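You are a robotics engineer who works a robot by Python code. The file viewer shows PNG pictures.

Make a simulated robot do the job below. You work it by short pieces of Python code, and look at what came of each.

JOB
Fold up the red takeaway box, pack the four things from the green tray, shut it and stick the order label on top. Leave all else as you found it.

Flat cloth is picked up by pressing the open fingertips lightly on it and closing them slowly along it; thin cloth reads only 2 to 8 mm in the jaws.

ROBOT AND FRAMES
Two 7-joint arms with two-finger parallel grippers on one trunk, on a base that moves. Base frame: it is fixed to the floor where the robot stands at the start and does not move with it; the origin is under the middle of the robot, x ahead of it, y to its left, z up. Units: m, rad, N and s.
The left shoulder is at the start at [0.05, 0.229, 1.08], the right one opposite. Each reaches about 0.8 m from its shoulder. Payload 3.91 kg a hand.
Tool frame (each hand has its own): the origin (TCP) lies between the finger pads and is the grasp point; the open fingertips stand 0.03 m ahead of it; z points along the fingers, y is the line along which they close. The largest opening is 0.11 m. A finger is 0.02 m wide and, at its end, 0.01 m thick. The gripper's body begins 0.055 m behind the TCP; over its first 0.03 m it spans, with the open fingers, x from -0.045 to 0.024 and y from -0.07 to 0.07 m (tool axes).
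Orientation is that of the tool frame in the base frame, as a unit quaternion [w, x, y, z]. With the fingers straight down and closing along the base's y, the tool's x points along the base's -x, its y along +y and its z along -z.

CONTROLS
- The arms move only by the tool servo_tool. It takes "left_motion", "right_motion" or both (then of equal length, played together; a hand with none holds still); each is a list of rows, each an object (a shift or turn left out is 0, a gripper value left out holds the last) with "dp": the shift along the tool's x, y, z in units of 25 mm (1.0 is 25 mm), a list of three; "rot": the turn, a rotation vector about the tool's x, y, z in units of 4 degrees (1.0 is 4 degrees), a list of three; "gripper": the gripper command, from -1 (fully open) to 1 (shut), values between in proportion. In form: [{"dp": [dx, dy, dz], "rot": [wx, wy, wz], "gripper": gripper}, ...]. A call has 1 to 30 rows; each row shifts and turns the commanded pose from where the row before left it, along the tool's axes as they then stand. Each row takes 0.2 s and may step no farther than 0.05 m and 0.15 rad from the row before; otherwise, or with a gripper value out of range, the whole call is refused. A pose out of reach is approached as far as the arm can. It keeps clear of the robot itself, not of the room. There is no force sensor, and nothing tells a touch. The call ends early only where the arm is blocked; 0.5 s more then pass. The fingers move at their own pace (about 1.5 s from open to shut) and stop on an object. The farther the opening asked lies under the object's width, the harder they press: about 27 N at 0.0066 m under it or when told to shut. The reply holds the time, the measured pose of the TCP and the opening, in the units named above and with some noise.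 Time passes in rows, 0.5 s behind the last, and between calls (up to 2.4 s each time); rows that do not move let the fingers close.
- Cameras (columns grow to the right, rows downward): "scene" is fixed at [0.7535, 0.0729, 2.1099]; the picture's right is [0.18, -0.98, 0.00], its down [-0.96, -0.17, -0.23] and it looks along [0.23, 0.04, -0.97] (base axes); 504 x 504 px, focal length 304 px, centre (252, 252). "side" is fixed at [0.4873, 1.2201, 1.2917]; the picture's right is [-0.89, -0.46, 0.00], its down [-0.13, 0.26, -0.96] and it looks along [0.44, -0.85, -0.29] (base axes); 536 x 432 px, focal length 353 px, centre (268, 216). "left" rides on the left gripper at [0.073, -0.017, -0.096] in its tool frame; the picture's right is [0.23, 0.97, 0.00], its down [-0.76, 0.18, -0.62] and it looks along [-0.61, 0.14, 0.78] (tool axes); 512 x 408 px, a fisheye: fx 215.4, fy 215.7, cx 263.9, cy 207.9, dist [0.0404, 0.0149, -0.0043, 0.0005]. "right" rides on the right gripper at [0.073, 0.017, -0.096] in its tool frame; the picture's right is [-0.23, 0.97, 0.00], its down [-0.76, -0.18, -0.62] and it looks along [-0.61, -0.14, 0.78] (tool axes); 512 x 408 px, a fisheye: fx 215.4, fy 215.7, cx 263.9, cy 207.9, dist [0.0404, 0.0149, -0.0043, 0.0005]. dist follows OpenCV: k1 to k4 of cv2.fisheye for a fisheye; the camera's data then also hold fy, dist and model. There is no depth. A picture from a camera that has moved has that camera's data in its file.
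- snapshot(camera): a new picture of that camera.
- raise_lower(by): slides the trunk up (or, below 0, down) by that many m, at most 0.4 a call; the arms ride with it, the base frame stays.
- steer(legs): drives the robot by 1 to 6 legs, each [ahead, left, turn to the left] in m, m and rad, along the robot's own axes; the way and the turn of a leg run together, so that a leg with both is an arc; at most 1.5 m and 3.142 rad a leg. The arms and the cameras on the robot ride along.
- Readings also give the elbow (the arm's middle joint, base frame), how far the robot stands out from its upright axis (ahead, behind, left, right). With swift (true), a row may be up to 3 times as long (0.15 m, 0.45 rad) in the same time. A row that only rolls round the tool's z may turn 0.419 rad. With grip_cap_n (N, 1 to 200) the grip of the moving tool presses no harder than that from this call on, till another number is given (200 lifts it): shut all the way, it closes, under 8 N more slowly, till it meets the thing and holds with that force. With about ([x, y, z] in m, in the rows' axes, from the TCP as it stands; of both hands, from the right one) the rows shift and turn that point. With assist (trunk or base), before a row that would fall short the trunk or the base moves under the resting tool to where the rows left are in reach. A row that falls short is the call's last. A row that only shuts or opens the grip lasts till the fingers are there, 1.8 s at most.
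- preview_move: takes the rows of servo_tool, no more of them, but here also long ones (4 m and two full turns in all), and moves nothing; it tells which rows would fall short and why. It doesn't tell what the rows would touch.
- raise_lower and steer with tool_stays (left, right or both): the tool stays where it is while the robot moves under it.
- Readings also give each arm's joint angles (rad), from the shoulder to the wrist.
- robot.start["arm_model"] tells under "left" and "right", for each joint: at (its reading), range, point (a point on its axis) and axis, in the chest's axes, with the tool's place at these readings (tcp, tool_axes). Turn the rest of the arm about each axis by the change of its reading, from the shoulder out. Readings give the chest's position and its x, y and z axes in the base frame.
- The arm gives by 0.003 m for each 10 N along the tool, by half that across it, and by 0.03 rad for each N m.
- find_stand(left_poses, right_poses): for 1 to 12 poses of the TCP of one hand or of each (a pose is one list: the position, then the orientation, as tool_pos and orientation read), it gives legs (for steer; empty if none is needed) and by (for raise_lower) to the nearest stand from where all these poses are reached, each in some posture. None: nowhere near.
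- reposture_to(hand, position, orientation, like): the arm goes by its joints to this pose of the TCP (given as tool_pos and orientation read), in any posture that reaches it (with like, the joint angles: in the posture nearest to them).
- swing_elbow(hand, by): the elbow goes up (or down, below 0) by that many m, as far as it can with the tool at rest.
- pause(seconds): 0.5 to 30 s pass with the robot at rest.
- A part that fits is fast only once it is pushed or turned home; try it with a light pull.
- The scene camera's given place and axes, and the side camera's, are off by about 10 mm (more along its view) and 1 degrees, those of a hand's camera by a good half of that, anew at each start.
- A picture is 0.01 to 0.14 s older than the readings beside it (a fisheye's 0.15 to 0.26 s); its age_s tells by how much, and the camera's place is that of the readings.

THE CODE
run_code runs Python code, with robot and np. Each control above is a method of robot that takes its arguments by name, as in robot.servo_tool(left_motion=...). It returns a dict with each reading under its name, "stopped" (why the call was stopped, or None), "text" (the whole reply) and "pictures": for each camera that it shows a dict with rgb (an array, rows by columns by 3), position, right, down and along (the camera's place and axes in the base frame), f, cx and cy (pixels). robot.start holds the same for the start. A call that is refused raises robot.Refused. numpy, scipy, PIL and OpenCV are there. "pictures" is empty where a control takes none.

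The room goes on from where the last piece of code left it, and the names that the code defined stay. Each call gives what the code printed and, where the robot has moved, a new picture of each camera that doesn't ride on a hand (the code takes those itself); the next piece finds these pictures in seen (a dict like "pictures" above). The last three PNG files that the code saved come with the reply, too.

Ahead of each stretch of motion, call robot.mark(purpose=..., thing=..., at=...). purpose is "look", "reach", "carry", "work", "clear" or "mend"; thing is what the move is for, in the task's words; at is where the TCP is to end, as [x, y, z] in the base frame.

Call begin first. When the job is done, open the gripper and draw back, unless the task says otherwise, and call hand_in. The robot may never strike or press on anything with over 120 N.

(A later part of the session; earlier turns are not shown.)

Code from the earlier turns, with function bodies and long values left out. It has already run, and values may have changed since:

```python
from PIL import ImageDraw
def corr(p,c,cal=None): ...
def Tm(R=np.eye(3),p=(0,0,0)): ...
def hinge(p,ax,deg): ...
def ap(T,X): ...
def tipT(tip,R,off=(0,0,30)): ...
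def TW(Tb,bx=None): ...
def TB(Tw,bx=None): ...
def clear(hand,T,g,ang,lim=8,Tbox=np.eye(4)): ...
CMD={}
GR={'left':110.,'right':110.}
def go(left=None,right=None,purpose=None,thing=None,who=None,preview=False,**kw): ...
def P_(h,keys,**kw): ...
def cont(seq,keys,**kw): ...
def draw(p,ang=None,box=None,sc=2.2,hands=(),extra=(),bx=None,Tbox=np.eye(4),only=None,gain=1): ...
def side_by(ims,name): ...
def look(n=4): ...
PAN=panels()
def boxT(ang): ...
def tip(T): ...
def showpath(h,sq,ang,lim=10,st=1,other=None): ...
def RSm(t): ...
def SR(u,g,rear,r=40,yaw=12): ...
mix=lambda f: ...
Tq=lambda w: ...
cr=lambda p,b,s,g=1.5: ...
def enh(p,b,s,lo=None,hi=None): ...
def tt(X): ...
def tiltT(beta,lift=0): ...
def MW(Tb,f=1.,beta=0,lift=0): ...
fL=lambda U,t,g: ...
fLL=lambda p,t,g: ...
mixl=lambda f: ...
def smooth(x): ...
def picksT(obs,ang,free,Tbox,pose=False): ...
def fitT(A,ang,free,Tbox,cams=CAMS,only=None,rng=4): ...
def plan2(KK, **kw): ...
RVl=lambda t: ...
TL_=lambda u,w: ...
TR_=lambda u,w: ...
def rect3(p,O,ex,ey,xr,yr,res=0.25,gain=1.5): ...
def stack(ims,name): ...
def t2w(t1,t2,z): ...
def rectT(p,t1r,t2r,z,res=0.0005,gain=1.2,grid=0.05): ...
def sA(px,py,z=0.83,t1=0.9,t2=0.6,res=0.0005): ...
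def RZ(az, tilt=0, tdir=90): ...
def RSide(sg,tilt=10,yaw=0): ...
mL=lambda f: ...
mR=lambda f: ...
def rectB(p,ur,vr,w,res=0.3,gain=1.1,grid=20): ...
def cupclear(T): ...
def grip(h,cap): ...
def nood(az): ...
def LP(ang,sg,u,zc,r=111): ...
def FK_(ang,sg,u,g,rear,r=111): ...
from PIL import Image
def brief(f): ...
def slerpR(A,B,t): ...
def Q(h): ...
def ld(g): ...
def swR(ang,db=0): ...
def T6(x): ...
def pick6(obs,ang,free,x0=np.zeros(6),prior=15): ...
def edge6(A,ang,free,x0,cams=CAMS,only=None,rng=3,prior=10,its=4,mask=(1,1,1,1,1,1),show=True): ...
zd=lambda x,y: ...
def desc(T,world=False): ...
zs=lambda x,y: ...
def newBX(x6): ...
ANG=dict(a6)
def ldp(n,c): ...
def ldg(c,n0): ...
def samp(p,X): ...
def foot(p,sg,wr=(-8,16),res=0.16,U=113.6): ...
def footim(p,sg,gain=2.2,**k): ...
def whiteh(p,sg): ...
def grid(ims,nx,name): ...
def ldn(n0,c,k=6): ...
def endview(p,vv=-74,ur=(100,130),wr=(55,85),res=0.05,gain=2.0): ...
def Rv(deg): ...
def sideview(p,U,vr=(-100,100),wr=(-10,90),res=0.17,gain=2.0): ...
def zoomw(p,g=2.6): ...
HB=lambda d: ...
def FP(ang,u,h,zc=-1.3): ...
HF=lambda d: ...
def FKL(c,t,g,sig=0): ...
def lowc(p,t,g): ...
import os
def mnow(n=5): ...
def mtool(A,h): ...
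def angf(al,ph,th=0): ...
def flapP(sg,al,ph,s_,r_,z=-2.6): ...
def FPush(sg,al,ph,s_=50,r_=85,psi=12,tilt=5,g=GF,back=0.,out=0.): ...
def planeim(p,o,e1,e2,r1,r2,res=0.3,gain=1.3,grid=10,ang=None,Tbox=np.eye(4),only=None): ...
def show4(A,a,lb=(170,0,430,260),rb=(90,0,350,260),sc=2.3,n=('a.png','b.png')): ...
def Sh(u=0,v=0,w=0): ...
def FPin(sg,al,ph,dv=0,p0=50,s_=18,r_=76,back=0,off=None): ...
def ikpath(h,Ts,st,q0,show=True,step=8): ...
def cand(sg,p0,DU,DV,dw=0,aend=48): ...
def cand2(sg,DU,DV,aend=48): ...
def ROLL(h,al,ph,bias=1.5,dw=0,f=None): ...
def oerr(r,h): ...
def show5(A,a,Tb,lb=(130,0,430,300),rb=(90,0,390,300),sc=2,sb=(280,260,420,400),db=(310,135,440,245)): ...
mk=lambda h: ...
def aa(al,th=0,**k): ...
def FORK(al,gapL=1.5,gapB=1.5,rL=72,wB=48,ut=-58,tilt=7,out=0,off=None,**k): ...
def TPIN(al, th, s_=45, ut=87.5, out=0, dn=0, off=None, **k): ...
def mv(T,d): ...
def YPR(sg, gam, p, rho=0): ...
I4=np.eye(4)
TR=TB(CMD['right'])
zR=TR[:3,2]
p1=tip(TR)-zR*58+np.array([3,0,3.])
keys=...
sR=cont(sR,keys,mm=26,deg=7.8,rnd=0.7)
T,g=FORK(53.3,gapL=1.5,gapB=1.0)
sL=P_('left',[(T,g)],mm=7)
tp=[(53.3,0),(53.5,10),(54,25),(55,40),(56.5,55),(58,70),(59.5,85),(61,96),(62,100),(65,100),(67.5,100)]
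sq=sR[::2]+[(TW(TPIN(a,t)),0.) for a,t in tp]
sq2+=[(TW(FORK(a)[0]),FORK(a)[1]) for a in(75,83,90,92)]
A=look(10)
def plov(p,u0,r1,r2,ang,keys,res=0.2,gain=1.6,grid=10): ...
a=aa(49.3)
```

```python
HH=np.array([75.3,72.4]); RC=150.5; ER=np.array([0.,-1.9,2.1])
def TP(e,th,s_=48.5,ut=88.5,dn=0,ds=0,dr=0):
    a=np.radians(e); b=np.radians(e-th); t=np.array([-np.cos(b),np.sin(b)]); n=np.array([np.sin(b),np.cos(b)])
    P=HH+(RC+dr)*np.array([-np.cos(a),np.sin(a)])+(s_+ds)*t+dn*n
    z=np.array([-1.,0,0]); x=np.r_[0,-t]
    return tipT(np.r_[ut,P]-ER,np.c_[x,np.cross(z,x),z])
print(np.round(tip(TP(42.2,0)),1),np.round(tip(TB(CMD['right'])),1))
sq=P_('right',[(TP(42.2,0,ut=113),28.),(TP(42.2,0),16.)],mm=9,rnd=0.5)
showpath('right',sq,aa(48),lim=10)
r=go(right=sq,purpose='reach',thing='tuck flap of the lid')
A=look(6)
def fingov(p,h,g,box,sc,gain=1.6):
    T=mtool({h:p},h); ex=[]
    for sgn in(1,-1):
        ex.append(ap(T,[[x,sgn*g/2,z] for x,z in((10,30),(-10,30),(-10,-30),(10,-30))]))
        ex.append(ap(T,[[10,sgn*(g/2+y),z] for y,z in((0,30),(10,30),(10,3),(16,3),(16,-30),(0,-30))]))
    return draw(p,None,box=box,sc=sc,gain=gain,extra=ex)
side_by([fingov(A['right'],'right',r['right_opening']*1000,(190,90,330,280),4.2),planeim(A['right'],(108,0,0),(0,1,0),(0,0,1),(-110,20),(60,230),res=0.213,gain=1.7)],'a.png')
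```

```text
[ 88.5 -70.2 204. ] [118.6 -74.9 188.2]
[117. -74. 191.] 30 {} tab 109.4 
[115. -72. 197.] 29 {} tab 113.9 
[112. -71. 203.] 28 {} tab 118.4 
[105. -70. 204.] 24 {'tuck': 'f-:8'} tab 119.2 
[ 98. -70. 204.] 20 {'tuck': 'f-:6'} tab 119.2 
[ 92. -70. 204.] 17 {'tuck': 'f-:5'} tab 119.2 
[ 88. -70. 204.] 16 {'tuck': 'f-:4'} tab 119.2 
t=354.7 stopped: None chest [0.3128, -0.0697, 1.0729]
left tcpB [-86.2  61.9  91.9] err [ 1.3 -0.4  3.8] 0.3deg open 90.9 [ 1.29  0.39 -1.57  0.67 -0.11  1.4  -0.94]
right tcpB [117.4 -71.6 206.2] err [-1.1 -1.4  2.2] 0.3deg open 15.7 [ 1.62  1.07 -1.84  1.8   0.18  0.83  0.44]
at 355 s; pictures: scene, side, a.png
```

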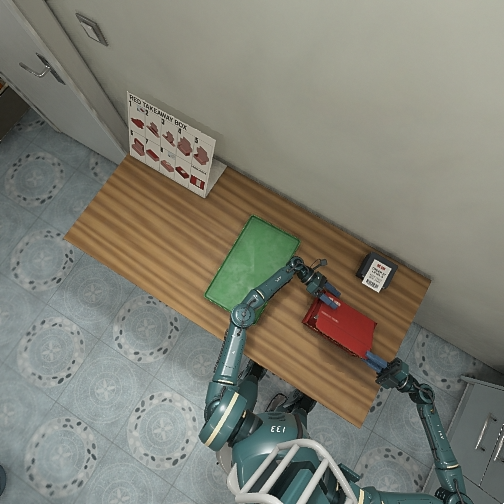

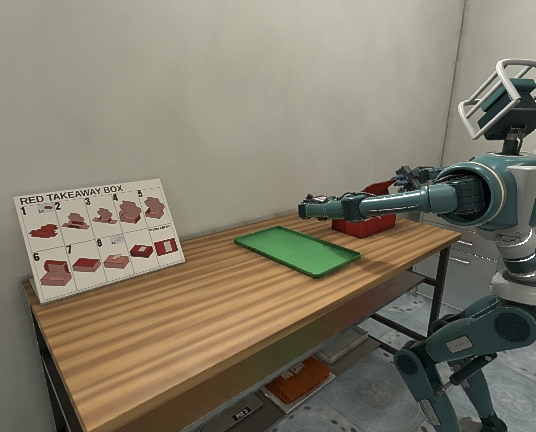

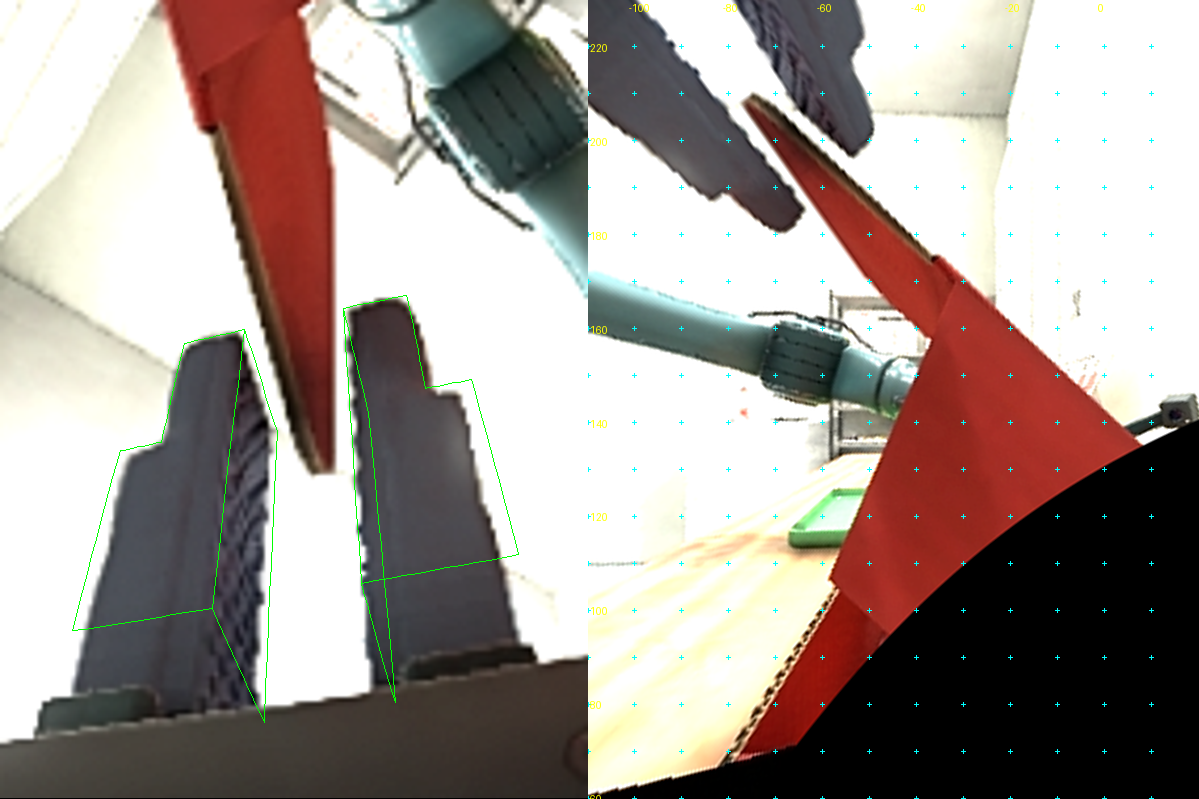

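```python
def LF(e,ex=2.4,**k):
    T,g=FORK(91.3-e+ex,gapL=0,gapB=0.,**k); return (TW(T),g)
r=go(right=[(CMD['right'],0.)],purpose='work',thing='tuck flap of the lid')
assert r['right_opening']<0.004
ths=[2.5,7.5,14,21,28,35,42,49,56,63,70,77,83,88,91,92]
es=[42.2-11.2*t/92 for t in ths]
sR=[(TW(TP(e,t)),0.) for e,t in zip(es,ths)]
sL=[LF(e,ex=3-0.6*min(1,t/20)) for e,t in zip(es,ths)]
print([round(g,1) for T,g in sL],GR['left'])
# keep the left opening as it is: only the pose follows
def LF2(e,ex=2.4,g=None):
    g=g or GR['left']; al=91.3-e+ex
    from scipy.optimize import brentq
    rL=brentq(lambda x:FORK(al,gapL=0,gapB=0,rL=x)[1]-g,50,110)
    return (TW(FORK(al,gapL=0,gapB=0,rL=rL)[0]),g)
sL=[LF2(e,ex=3-0.6*min(1,t/20)) for e,t in zip(es,ths)]
r=go(left=sL,right=sR,purpose='work',thing='tuck flap of the lid',who='right')
print(oerr(r,'right'),oerr(r,'left'))
A=look(8)
side_by([fingov(A['right'],'right',r['right_opening']*1000,(170,60,370,280),3),planeim(A['right'],(108,0,0),(0,1,0),(0,0,1),(-110,10),(40,170),res=0.2,gain=1.7)],'a.png')
a=aa(60.3,92)
side_by([draw(A['scene'],a,box=(280,250,420,390),sc=4.2,gain=1.3),draw(A['left'],a,box=(60,0,460,300),sc=1.55,gain=1.3)],'b.png')
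```

```text
t=355.2 stopped: None chest [0.3128, -0.0696, 1.073]
left tcpB [-86.2  61.9  91.8] err [ 1.3 -0.4  3.7] 0.3deg open 90.9 [ 1.29  0.39 -1.57  0.67 -0.11  1.4  -0.94]
right tcpB [117.4 -71.6 206.4] err [-1.1 -1.4  2.4] 0.3deg open 2.2 [ 1.62  1.07 -1.84  1.8   0.18  0.83  0.44]
[np.float64(90.0), np.float64(89.9), np.float64(89.7), np.float64(89.5), np.float64(89.3), np.float64(89.1), np.float64(88.9), np.float64(88.6), np.float64(88.4), np.float64(88.2), np.float64(87.9), np.float64(87.7), np.float64(87.5), np.float64(87.3), np.float64(87.2), np.float64(87.1)] 90.729716350095
t=358.8 stopped: None chest [0.3126, -0.0698, 1.0732]
left tcpB [-86.2  56.1  88.3] err [1.3 1.1 3.3] 0.3deg open 90.9 [ 1.27  0.44 -1.55  0.77 -0.14  1.33 -1.08]
right tcpB [118.4 -75.1 108.1] err [-0.1  0.2  2.7] 0.5deg open 2.0 [ 1.09  1.02 -1.46  1.69 -0.06  0.88 -1.42]
[-0.01  0.54  0.11] [ 0.18 -0.23  0.06]
at 359 s; pictures: scene, side, a.png, b.png
```

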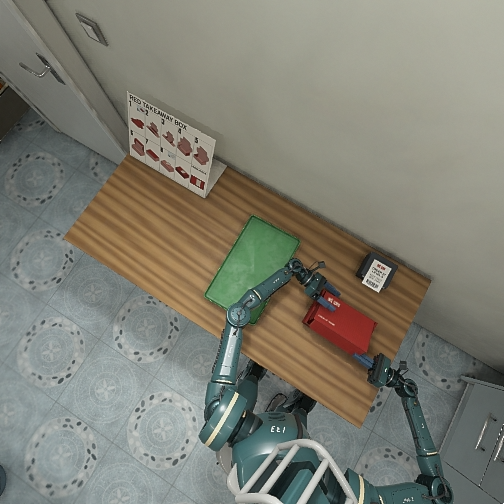

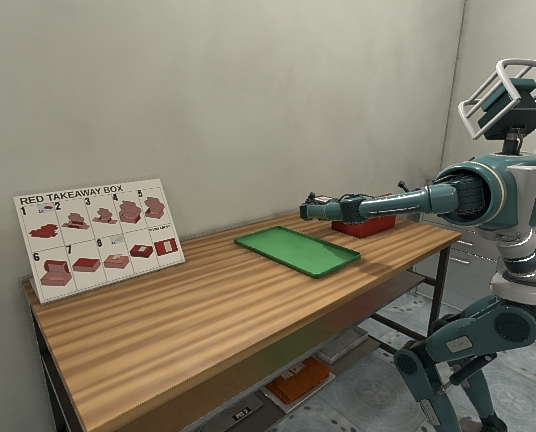

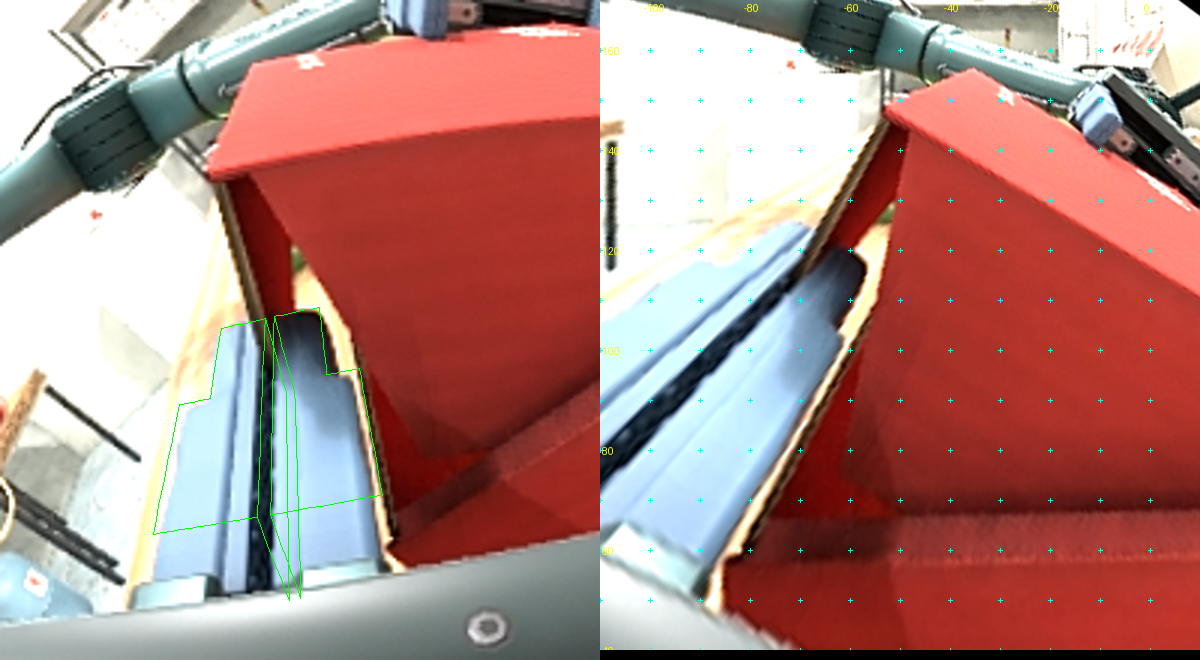

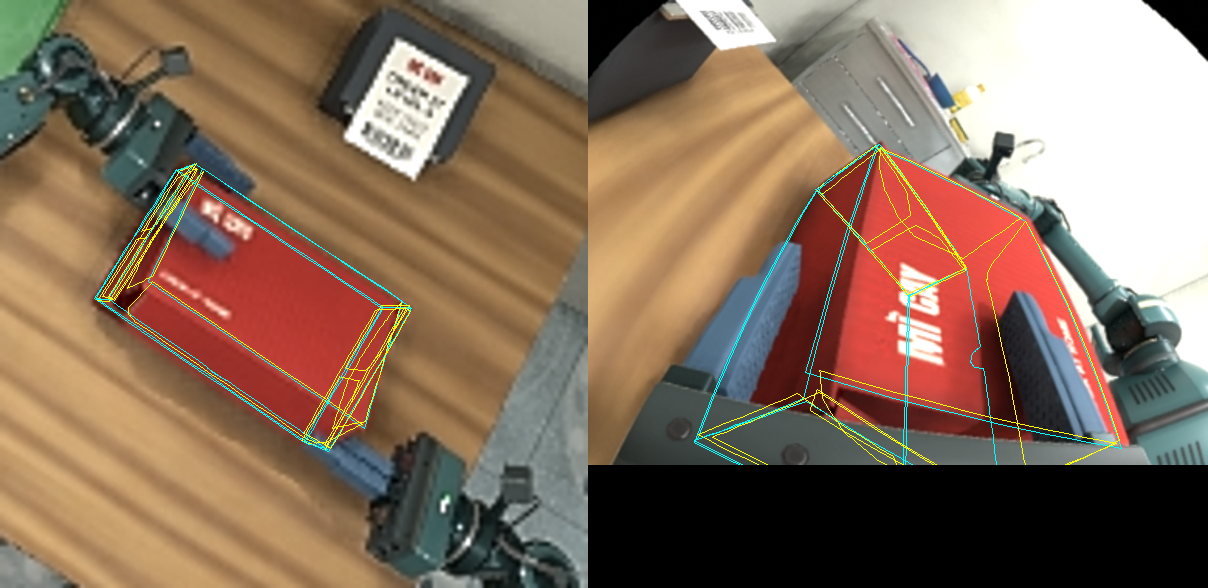

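```python
A=look(14)
p=A['right']; q=corr(p,'right'); C=TB(Tm(np.eye(3),q['position']))[:3,3]; T=mtool(A,'right')
print('cam',np.round(C,1),'tip',np.round(tip(T),1),'x',np.round(T[:3,0],3),'y',np.round(T[:3,1],3),'z',np.round(T[:3,2],3))
planeim(p,(112,0,0),(0,1,0),(0,0,1),(-95,-30),(55,155),res=0.1,gain=2.0,grid=5).save('t1.png')
planeim(p,(105,0,0),(0,1,0),(0,0,1),(-95,-40),(55,155),res=0.1,gain=2.0,grid=5).save('t2.png')
side_by([Image.open('t1.png'),Image.open('t2.png')],'a.png')
planeim(p,(0,0,71.2),(1,0,0),(0,1,0),(-110,135),(-95,-55),res=0.2,gain=2.0,grid=5).save('t1.png')
planeim(A['scene'],(0,0,71.2),(1,0,0),(0,1,0),(-125,125),(-95,-35),res=0.204,gain=1.8,grid=5).save('t2.png')
stack([Image.open('t1.png'),Image.open('t2.png')],'b.png')
```

```text
cam [213.4 -25.1 160.3] tip [ 87.9 -76.2 106. ] x [0.006 0.484 0.875] y [-0.006  0.875 -0.484] z [-1.    -0.002  0.009]
at 359 s; pictures: t1.png, t2.png, b.png
```

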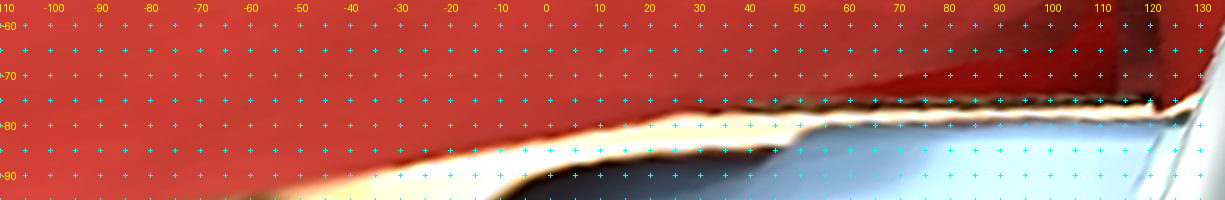

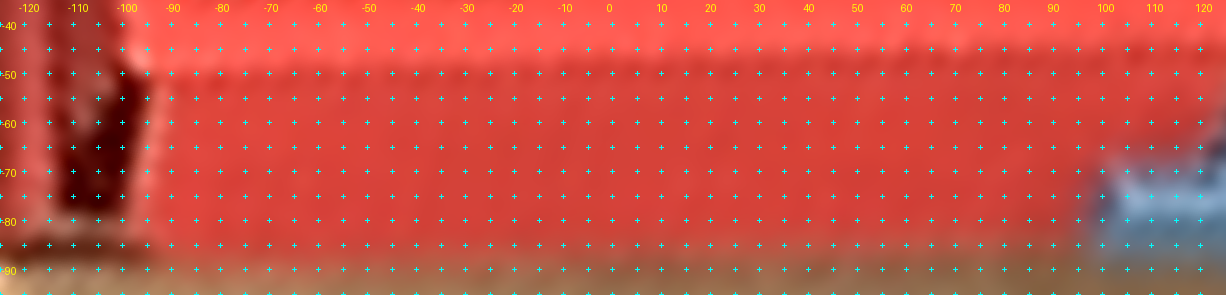

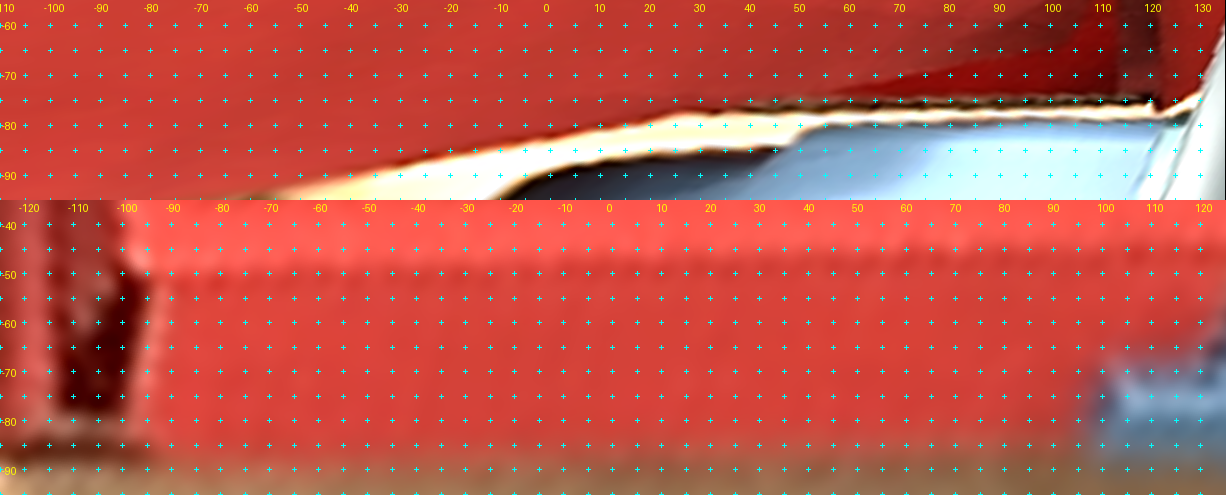

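View a.png

```text
The path a.png is not an absolute path, it should start with `/`. Maybe you meant /a.png?
```

```python
side_by([planeim(p,(112,0,0),(0,1,0),(0,0,1),(-95,-30),(55,155),res=0.1,gain=2.0,grid=5),planeim(p,(105,0,0),(0,1,0),(0,0,1),(-95,-40),(55,155),res=0.1,gain=2.0,grid=5)],'a.png')
print(os.getcwd())
```

```text
/workdir/runs/start0
at 359 s; pictures: a.png
```

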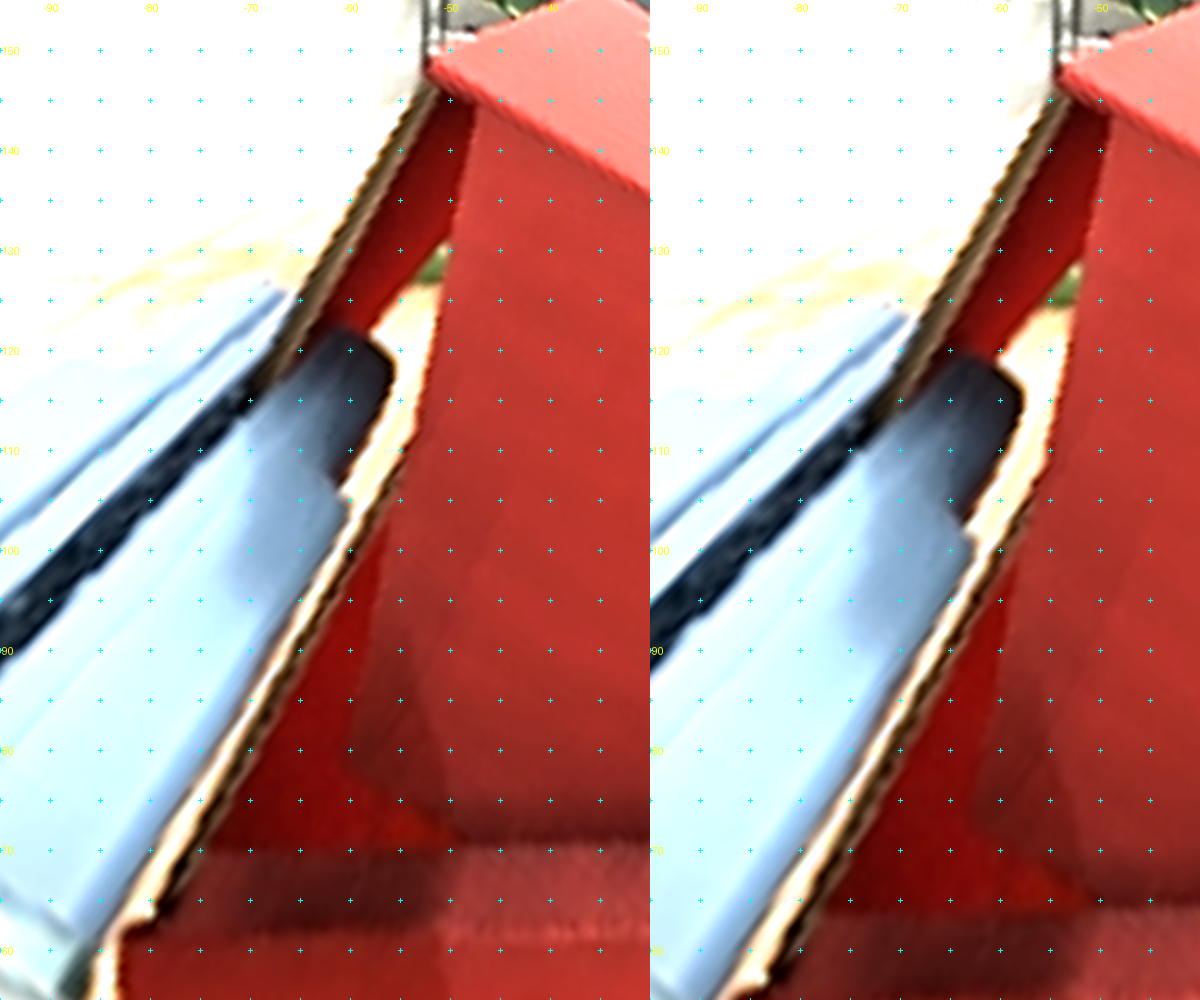

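```python
TC=TB(CMD['right']); tc=tip(TC); E0,TH0=30.4,91.5
CRc=tc+np.array([0,22.5,40.8]); HGc=tc+np.array([0,153.9,-34.0])
def TQ(e,th,back=0.,dn=0,out=0):
    T=TC.copy(); T[:3,3]+=-TC[:3,1]*dn
    T=hinge(HGc,(1,0,0),E0-e)@hinge(CRc,(1,0,0),th-TH0)@T
    return Sh(out,back,0)@T
print(np.round(tip(TQ(25.9,103,2.5)),1),np.round(TQ(25.9,103)[:3,0],3))
pp=[(30.1,93.5,.3),(29.3,97,1),(28.3,100.3,1.7),(27.2,102.3,2.3),(26.3,103,2.5),(26,103,2.5)]
def LF3(e,ex=2.4,back=0):
    T,g=LF2(e+0.6,ex); return (TW(Sh(0,back,0)@TB(T)),g)
r=go(left=[LF3(e,back=b*1.2) for e,t,b in pp],right=[(TW(TQ(*x)),0.) for x in pp],purpose='work',thing='tuck flap of the lid',who='right')
print(oerr(r,'right'))
A=look(12)
def rview(A):
    p=A['right']; q=corr(p,'right'); C=TB(Tm(np.eye(3),q['position']))[:3,3]; T=mtool(A,'right')
    print('cam',np.round(C,1),'tip',np.round(tip(T),1),'x',np.round(T[:3,0],3),'z',np.round(T[:3,2],3))
    side_by([planeim(p,(112,0,0),(0,1,0),(0,0,1),(-95,-30),(50,150),res=0.1,gain=2.0,grid=5),planeim(p,(105,0,0),(0,1,0),(0,0,1),(-95,-40),(50,150),res=0.1,gain=2.0,grid=5)],'a.png')
    stack([planeim(p,(0,0,71.2),(1,0,0),(0,1,0),(-110,135),(-95,-55),res=0.2,gain=2.2,grid=5),planeim(A['scene'],(0,0,71.2),(1,0,0),(0,1,0),(-125,125),(-95,-35),res=0.204,gain=1.8,grid=5),cr(p,(190,90,370,230),4.5,2.0)],'b.png')
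rview(A)
```

```text
[ 88.5 -66.2  90.2] [-0.     0.225  0.974]
t=360.3 stopped: None chest [0.3125, -0.0697, 1.0733]
left tcpB [-86.4  55.1  86.1] err [ 1.1 -0.2  2.8] 0.2deg open 91.0 [ 1.26  0.45 -1.53  0.77 -0.16  1.32 -1.14]
right tcpB [117.9 -66.1  93.9] err [-0.6  0.   3.4] 1.1deg open 1.9 [ 1.02  0.97 -1.38  1.62 -0.11  0.92 -1.67]
[-0.54  0.66  0.66]
cam [213.5 -30.6 157.3] tip [ 88.  -66.   91.7] x [0.008 0.232 0.973] z [-1.    -0.011  0.011]
at 360 s; pictures: scene, side, a.png, b.png
```

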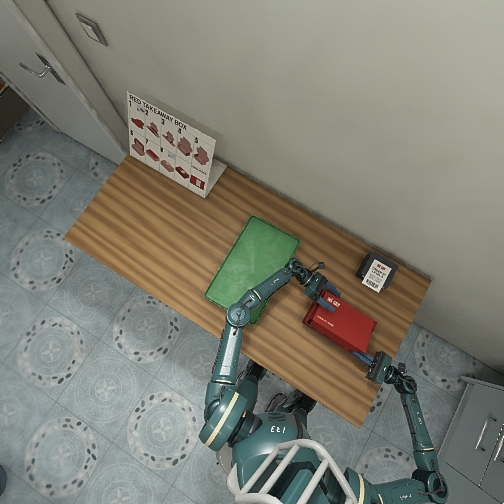

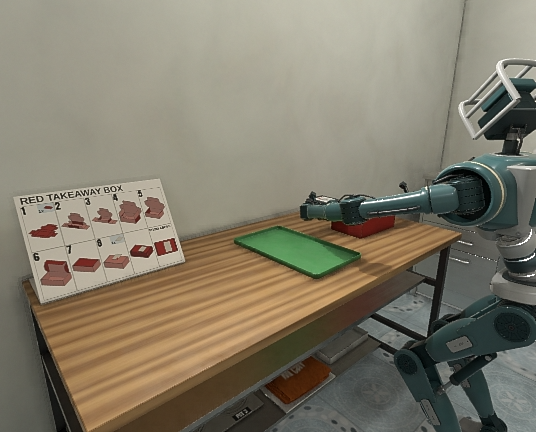

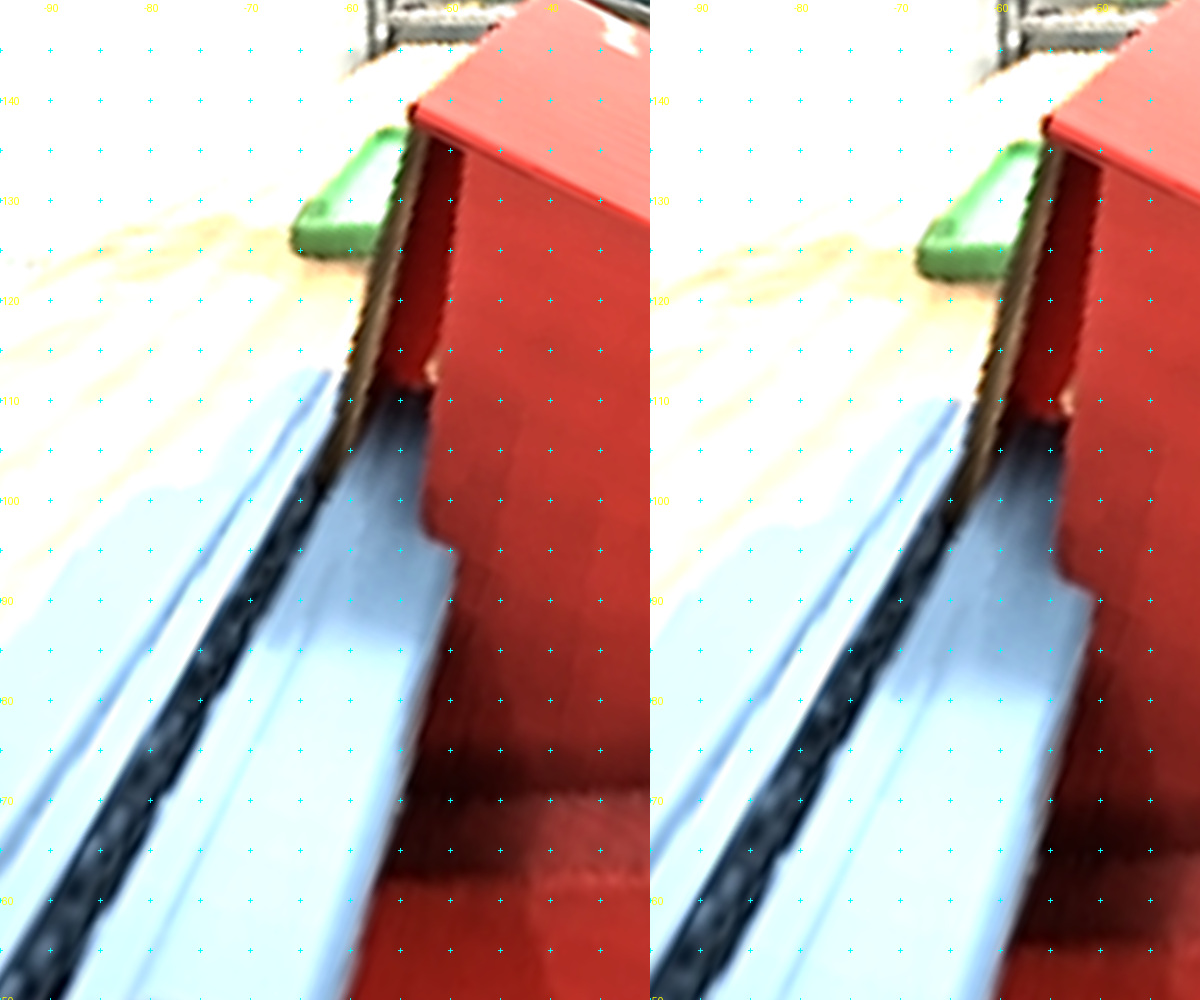

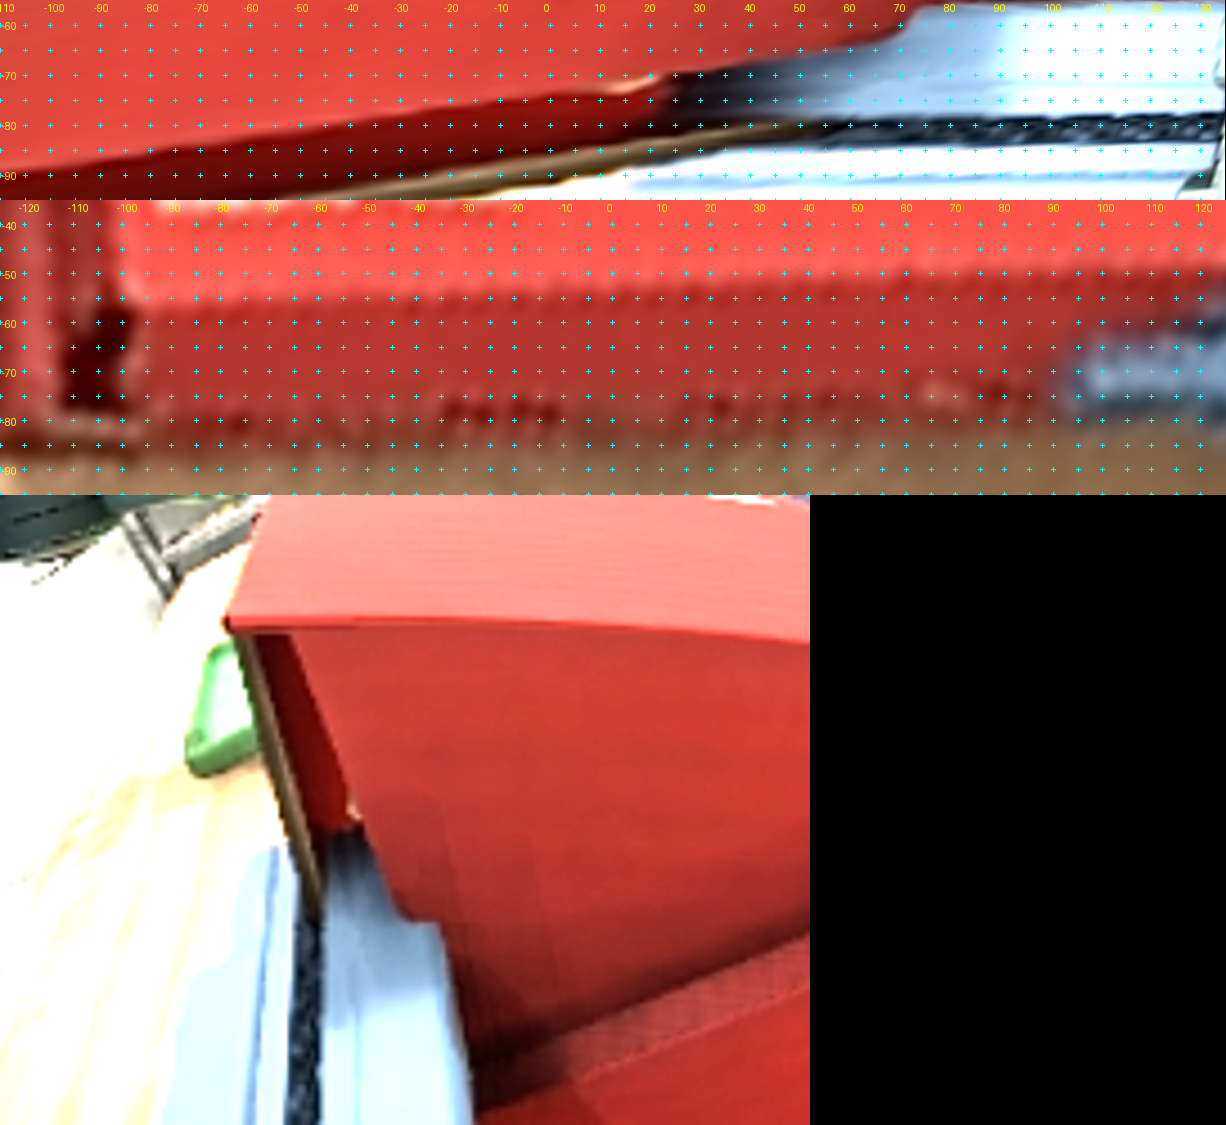

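```python
pp=[(25.4,103,2.5),(24.6,103,2.5),(24.1,103,2.5)]
r=go(left=[LF3(e,ex=2.6,back=3) for e,t,b in pp],right=[(TW(TQ(*x)),0.) for x in pp],purpose='work',thing='tuck flap of the lid',who='right')
print(oerr(r,'right'))
A=look(12)
rview(A)
```

```text
t=361.3 stopped: None chest [0.3125, -0.0695, 1.0733]
left tcpB [-86.5  53.9  87. ] err [ 0.9 -0.1  4.6] 0.3deg open 90.6 [ 1.26  0.46 -1.53  0.8  -0.16  1.3  -1.16]
right tcpB [118.5 -67.7  90.1] err [-0.  -1.   4.5] 1.1deg open 2.3 [ 1.    0.97 -1.38  1.61 -0.12  0.93 -1.7 ]
[-0.38  0.69  0.78]
cam [212.6 -34.5 155.3] tip [ 87.  -67.5  88.7] x [0.009 0.199 0.98 ] z [-1.    -0.009  0.012]
at 361 s; pictures: scene, side, a.png, b.png
```

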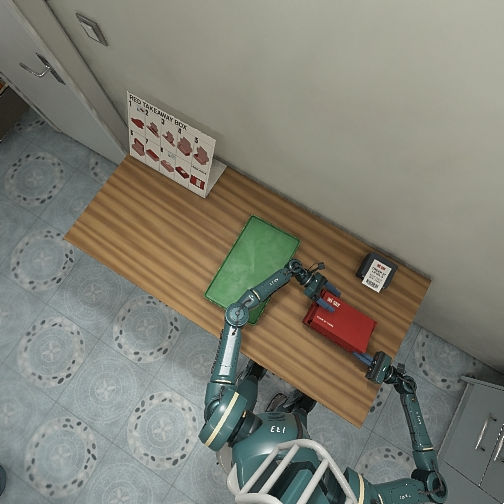

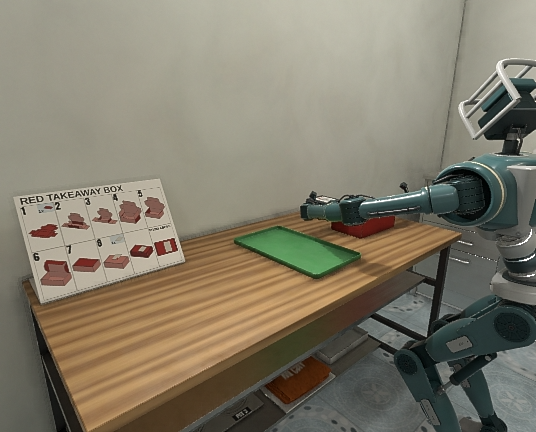

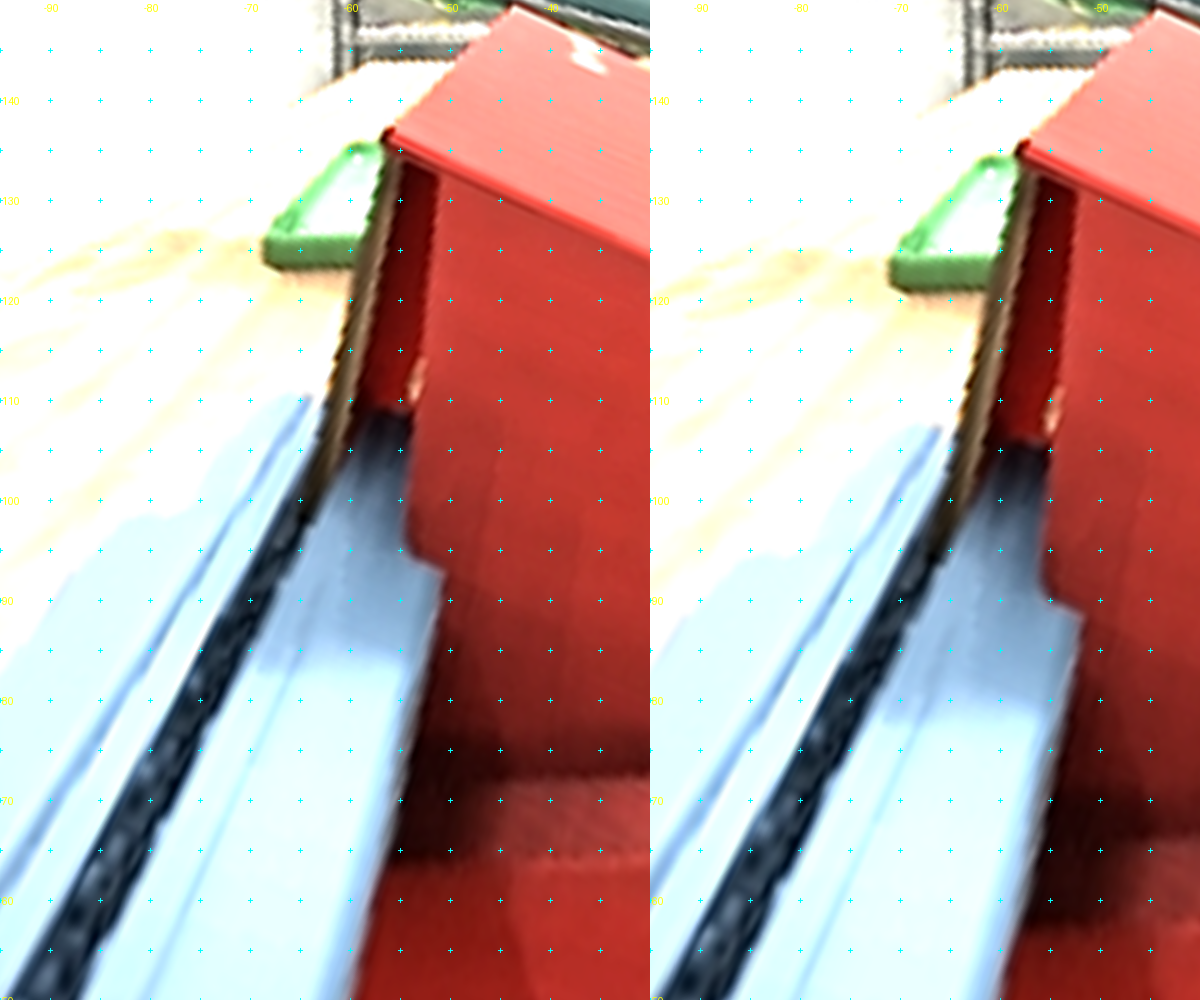

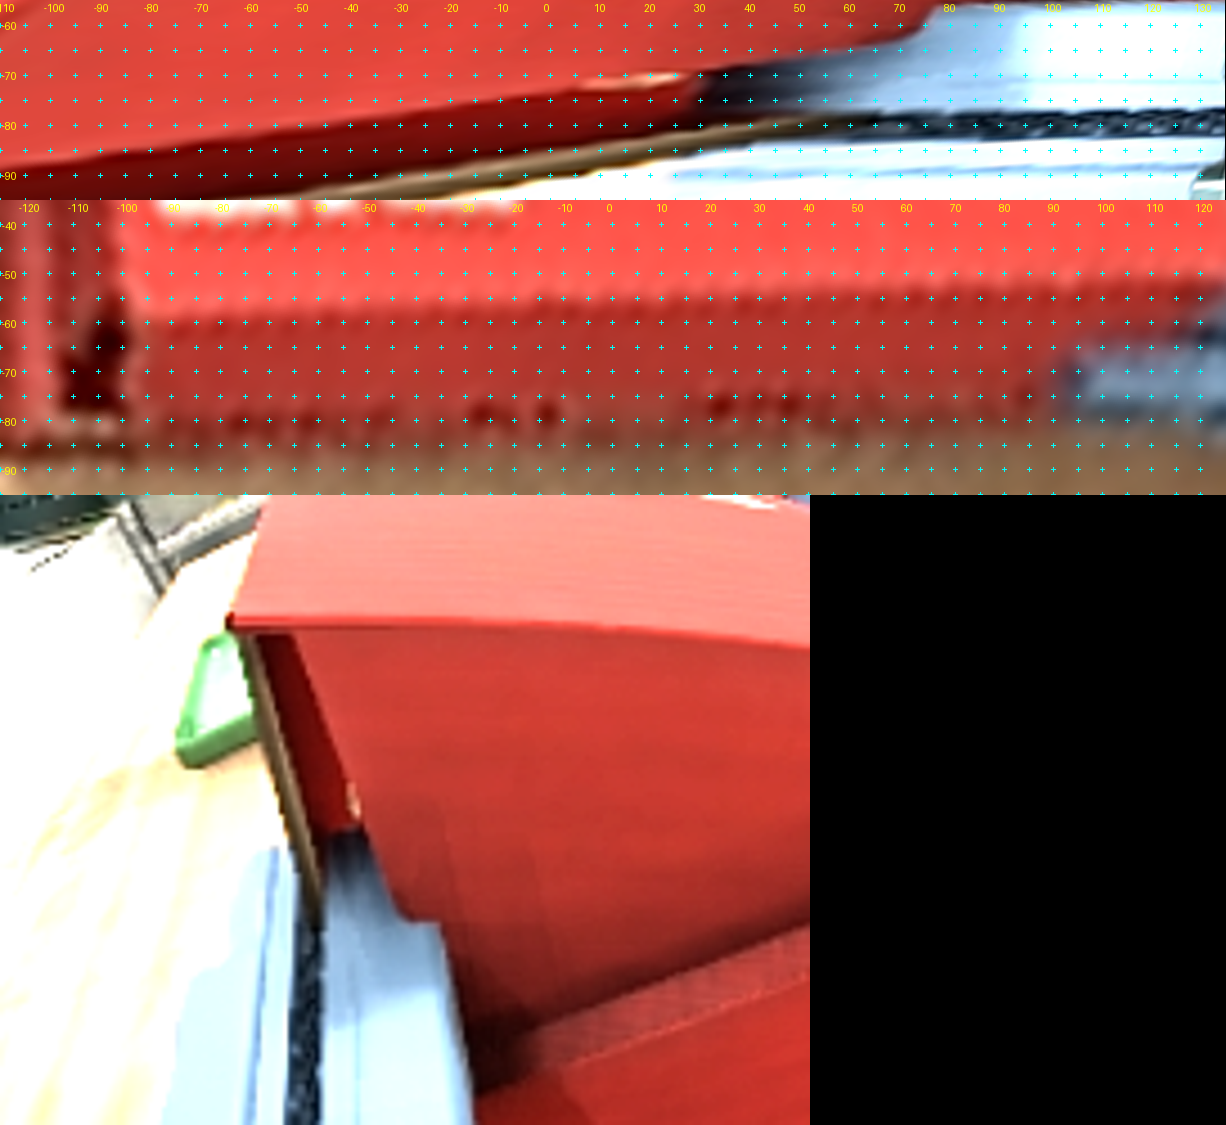

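```python
def TQ2(e,th,back,beta,out=0,dn=0):
    return TQ(e,th,back,dn=dn,out=out)@hinge((0,0,21.5),(0,1,0),-beta)
print(np.round(TQ2(21.7,102.2,2.5,12)[:3,2],2),np.round(tip(TQ2(21.7,102.2,2.5,12)),1))
pp=[(23.8,102.9,2.5,2.5,.2),(23,102.6,2.5,6.5,.5),(22.2,102.3,2.5,10,.8),(21.8,102.1,2.5,12,1)]
r=go(left=[LF3(x[0],ex=2.8,back=3) for x in pp],right=[(TW(TQ2(*x)),0.) for x in pp],purpose='work',thing='tuck flap of the lid',who='right')
print(oerr(r,'right'))
A=look(12)
rview(A)
```

```text
[-0.98 -0.03 -0.21] [ 88.7 -68.1  77.8]
t=362.4 stopped: None chest [0.3125, -0.0694, 1.0736]
left tcpB [-86.4  52.6  88.8] err [ 1.1 -0.   7.5] 0.9deg open 90.7 [ 1.26  0.46 -1.52  0.81 -0.16  1.3  -1.19]
right tcpB [118.4 -67.2  92.4] err [-0.7 -0.1  8.2] 1.9deg open 2.9 [ 1.15  0.99 -1.46  1.66 -0.3   0.89 -1.54]
[-0.53  1.79  0.2 ]
cam [198.6 -34.3 175.5] tip [ 88.6 -69.1  86. ] x [-0.178  0.172  0.969] z [-0.984 -0.039 -0.174]
at 362 s; pictures: scene, side, a.png, b.png
```

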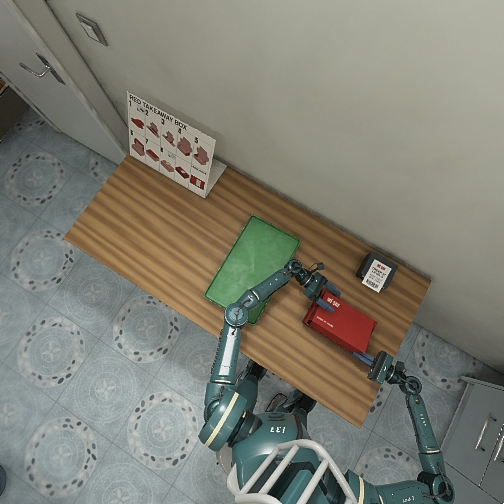

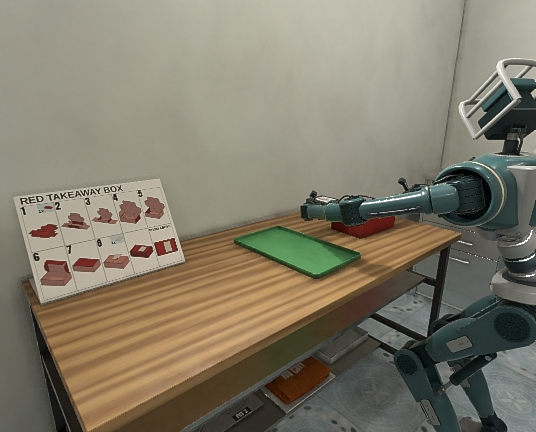

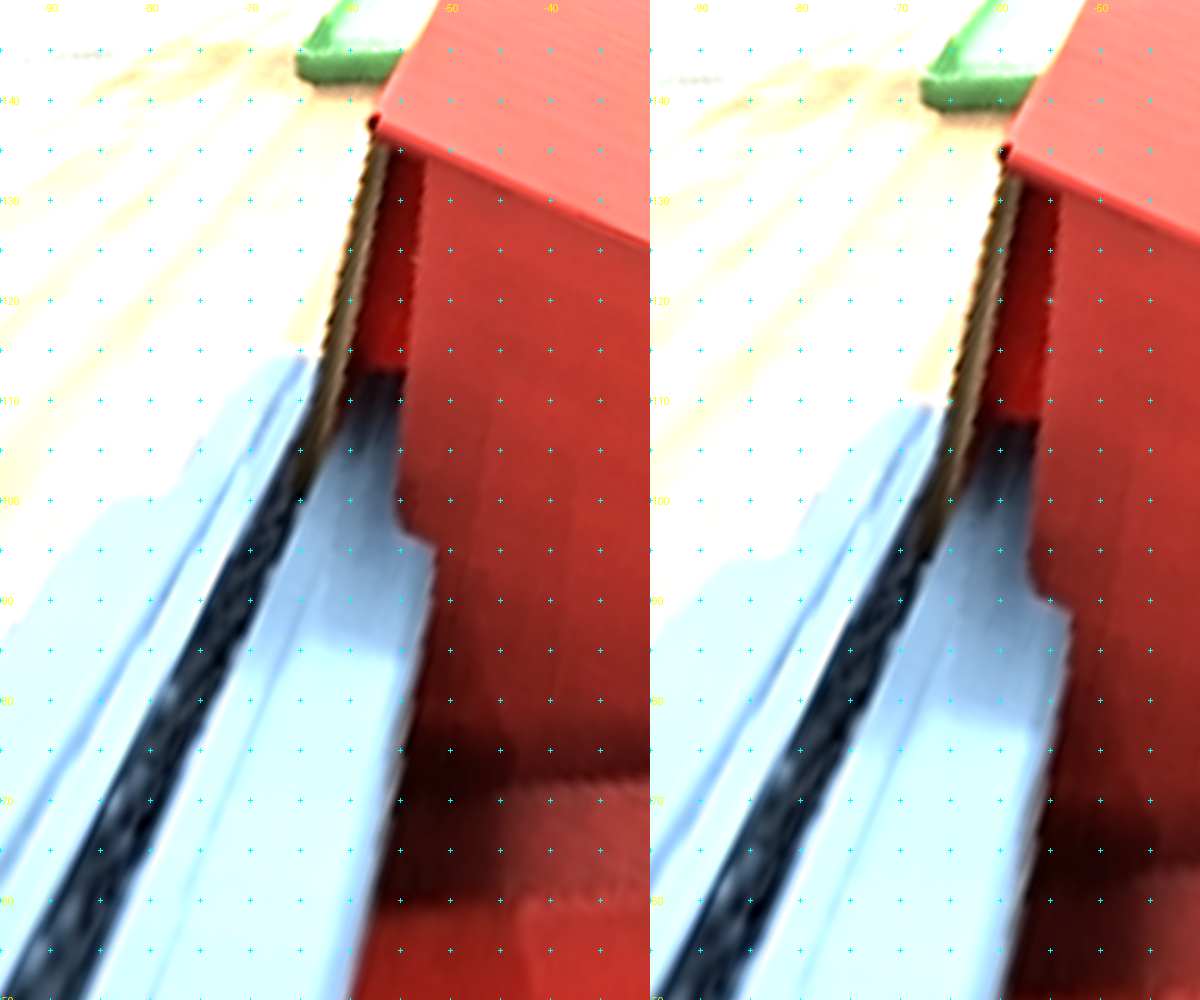

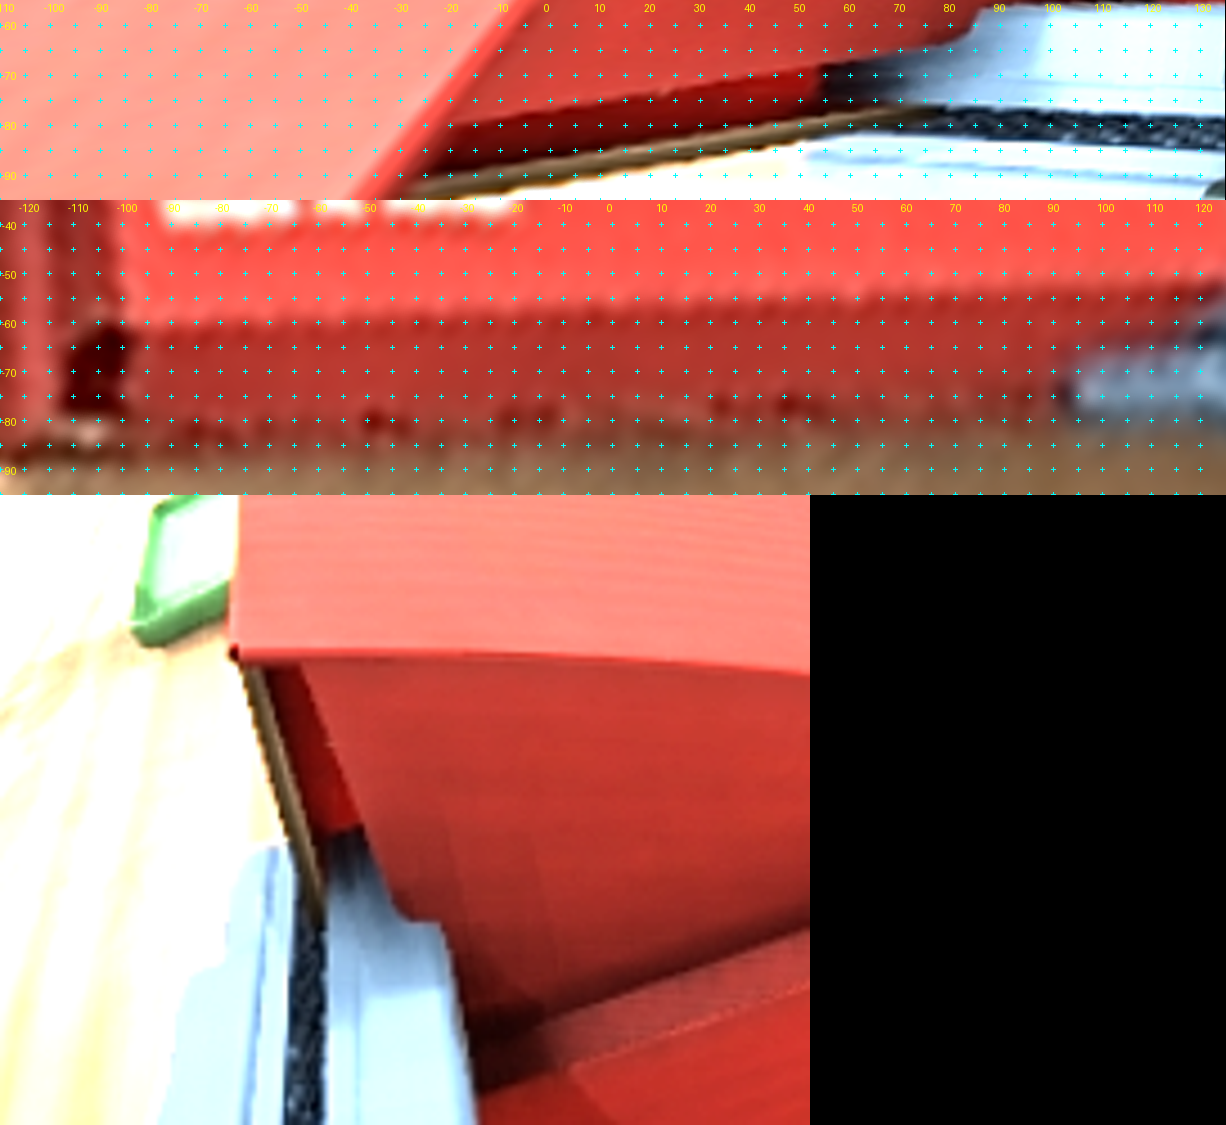

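```python
def TQ3(e,th,gam,beta=12,out=1,dn=0,back=2.5):
    return TQ(e,th,back,dn=dn,out=out)@hinge((0,0,21.5),(1,0,0),-gam)@hinge((0,0,21.5),(0,1,0),-beta)
print(np.round(TQ3(24,104.4,18)[:3,2],2))
pp=[(23.4,102.3,0),(24.7,102.6,3),(24.8,103.3,9),(24.8,104.2,15),(24.7,104.8,19),(24.2,104.9,20),(23.2,104.7,20),(22.4,104.2,20)]
eL=[22.8,23.4,23.5,23.5,23.5,23.2,22.4,21.7]
r=go(left=[LF3(e,ex=2.8,back=3) for e in eL],right=[(TW(TQ3(*x)),0.) for x in pp],purpose='work',thing='tuck flap of the lid',who='right')
print(oerr(r,'right'))
A=look(12)
rview(A)
```

```text
[-0.93  0.26 -0.26]
t=364.4 stopped: None chest [0.3129, -0.0691, 1.0712]
left tcpB [-86.2  53.   86.7] err [1.2 0.4 5.4] 0.7deg open 90.9 [ 1.26  0.47 -1.52  0.82 -0.17  1.29 -1.2 ]
right tcpB [117.3 -75.5  89.8] err [-0.5 -2.9  3.3] 1.5deg open 7.6 [ 1.18  1.14 -1.54  1.96 -0.38  0.38 -1.44]
[0.12 0.15 1.47]
cam [196.8 -69.8 179.9] tip [ 89.8 -66.1  80.5] x [-0.2    0.207  0.958] z [-0.925  0.282 -0.254]
at 364 s; pictures: scene, side, a.png, b.png
```

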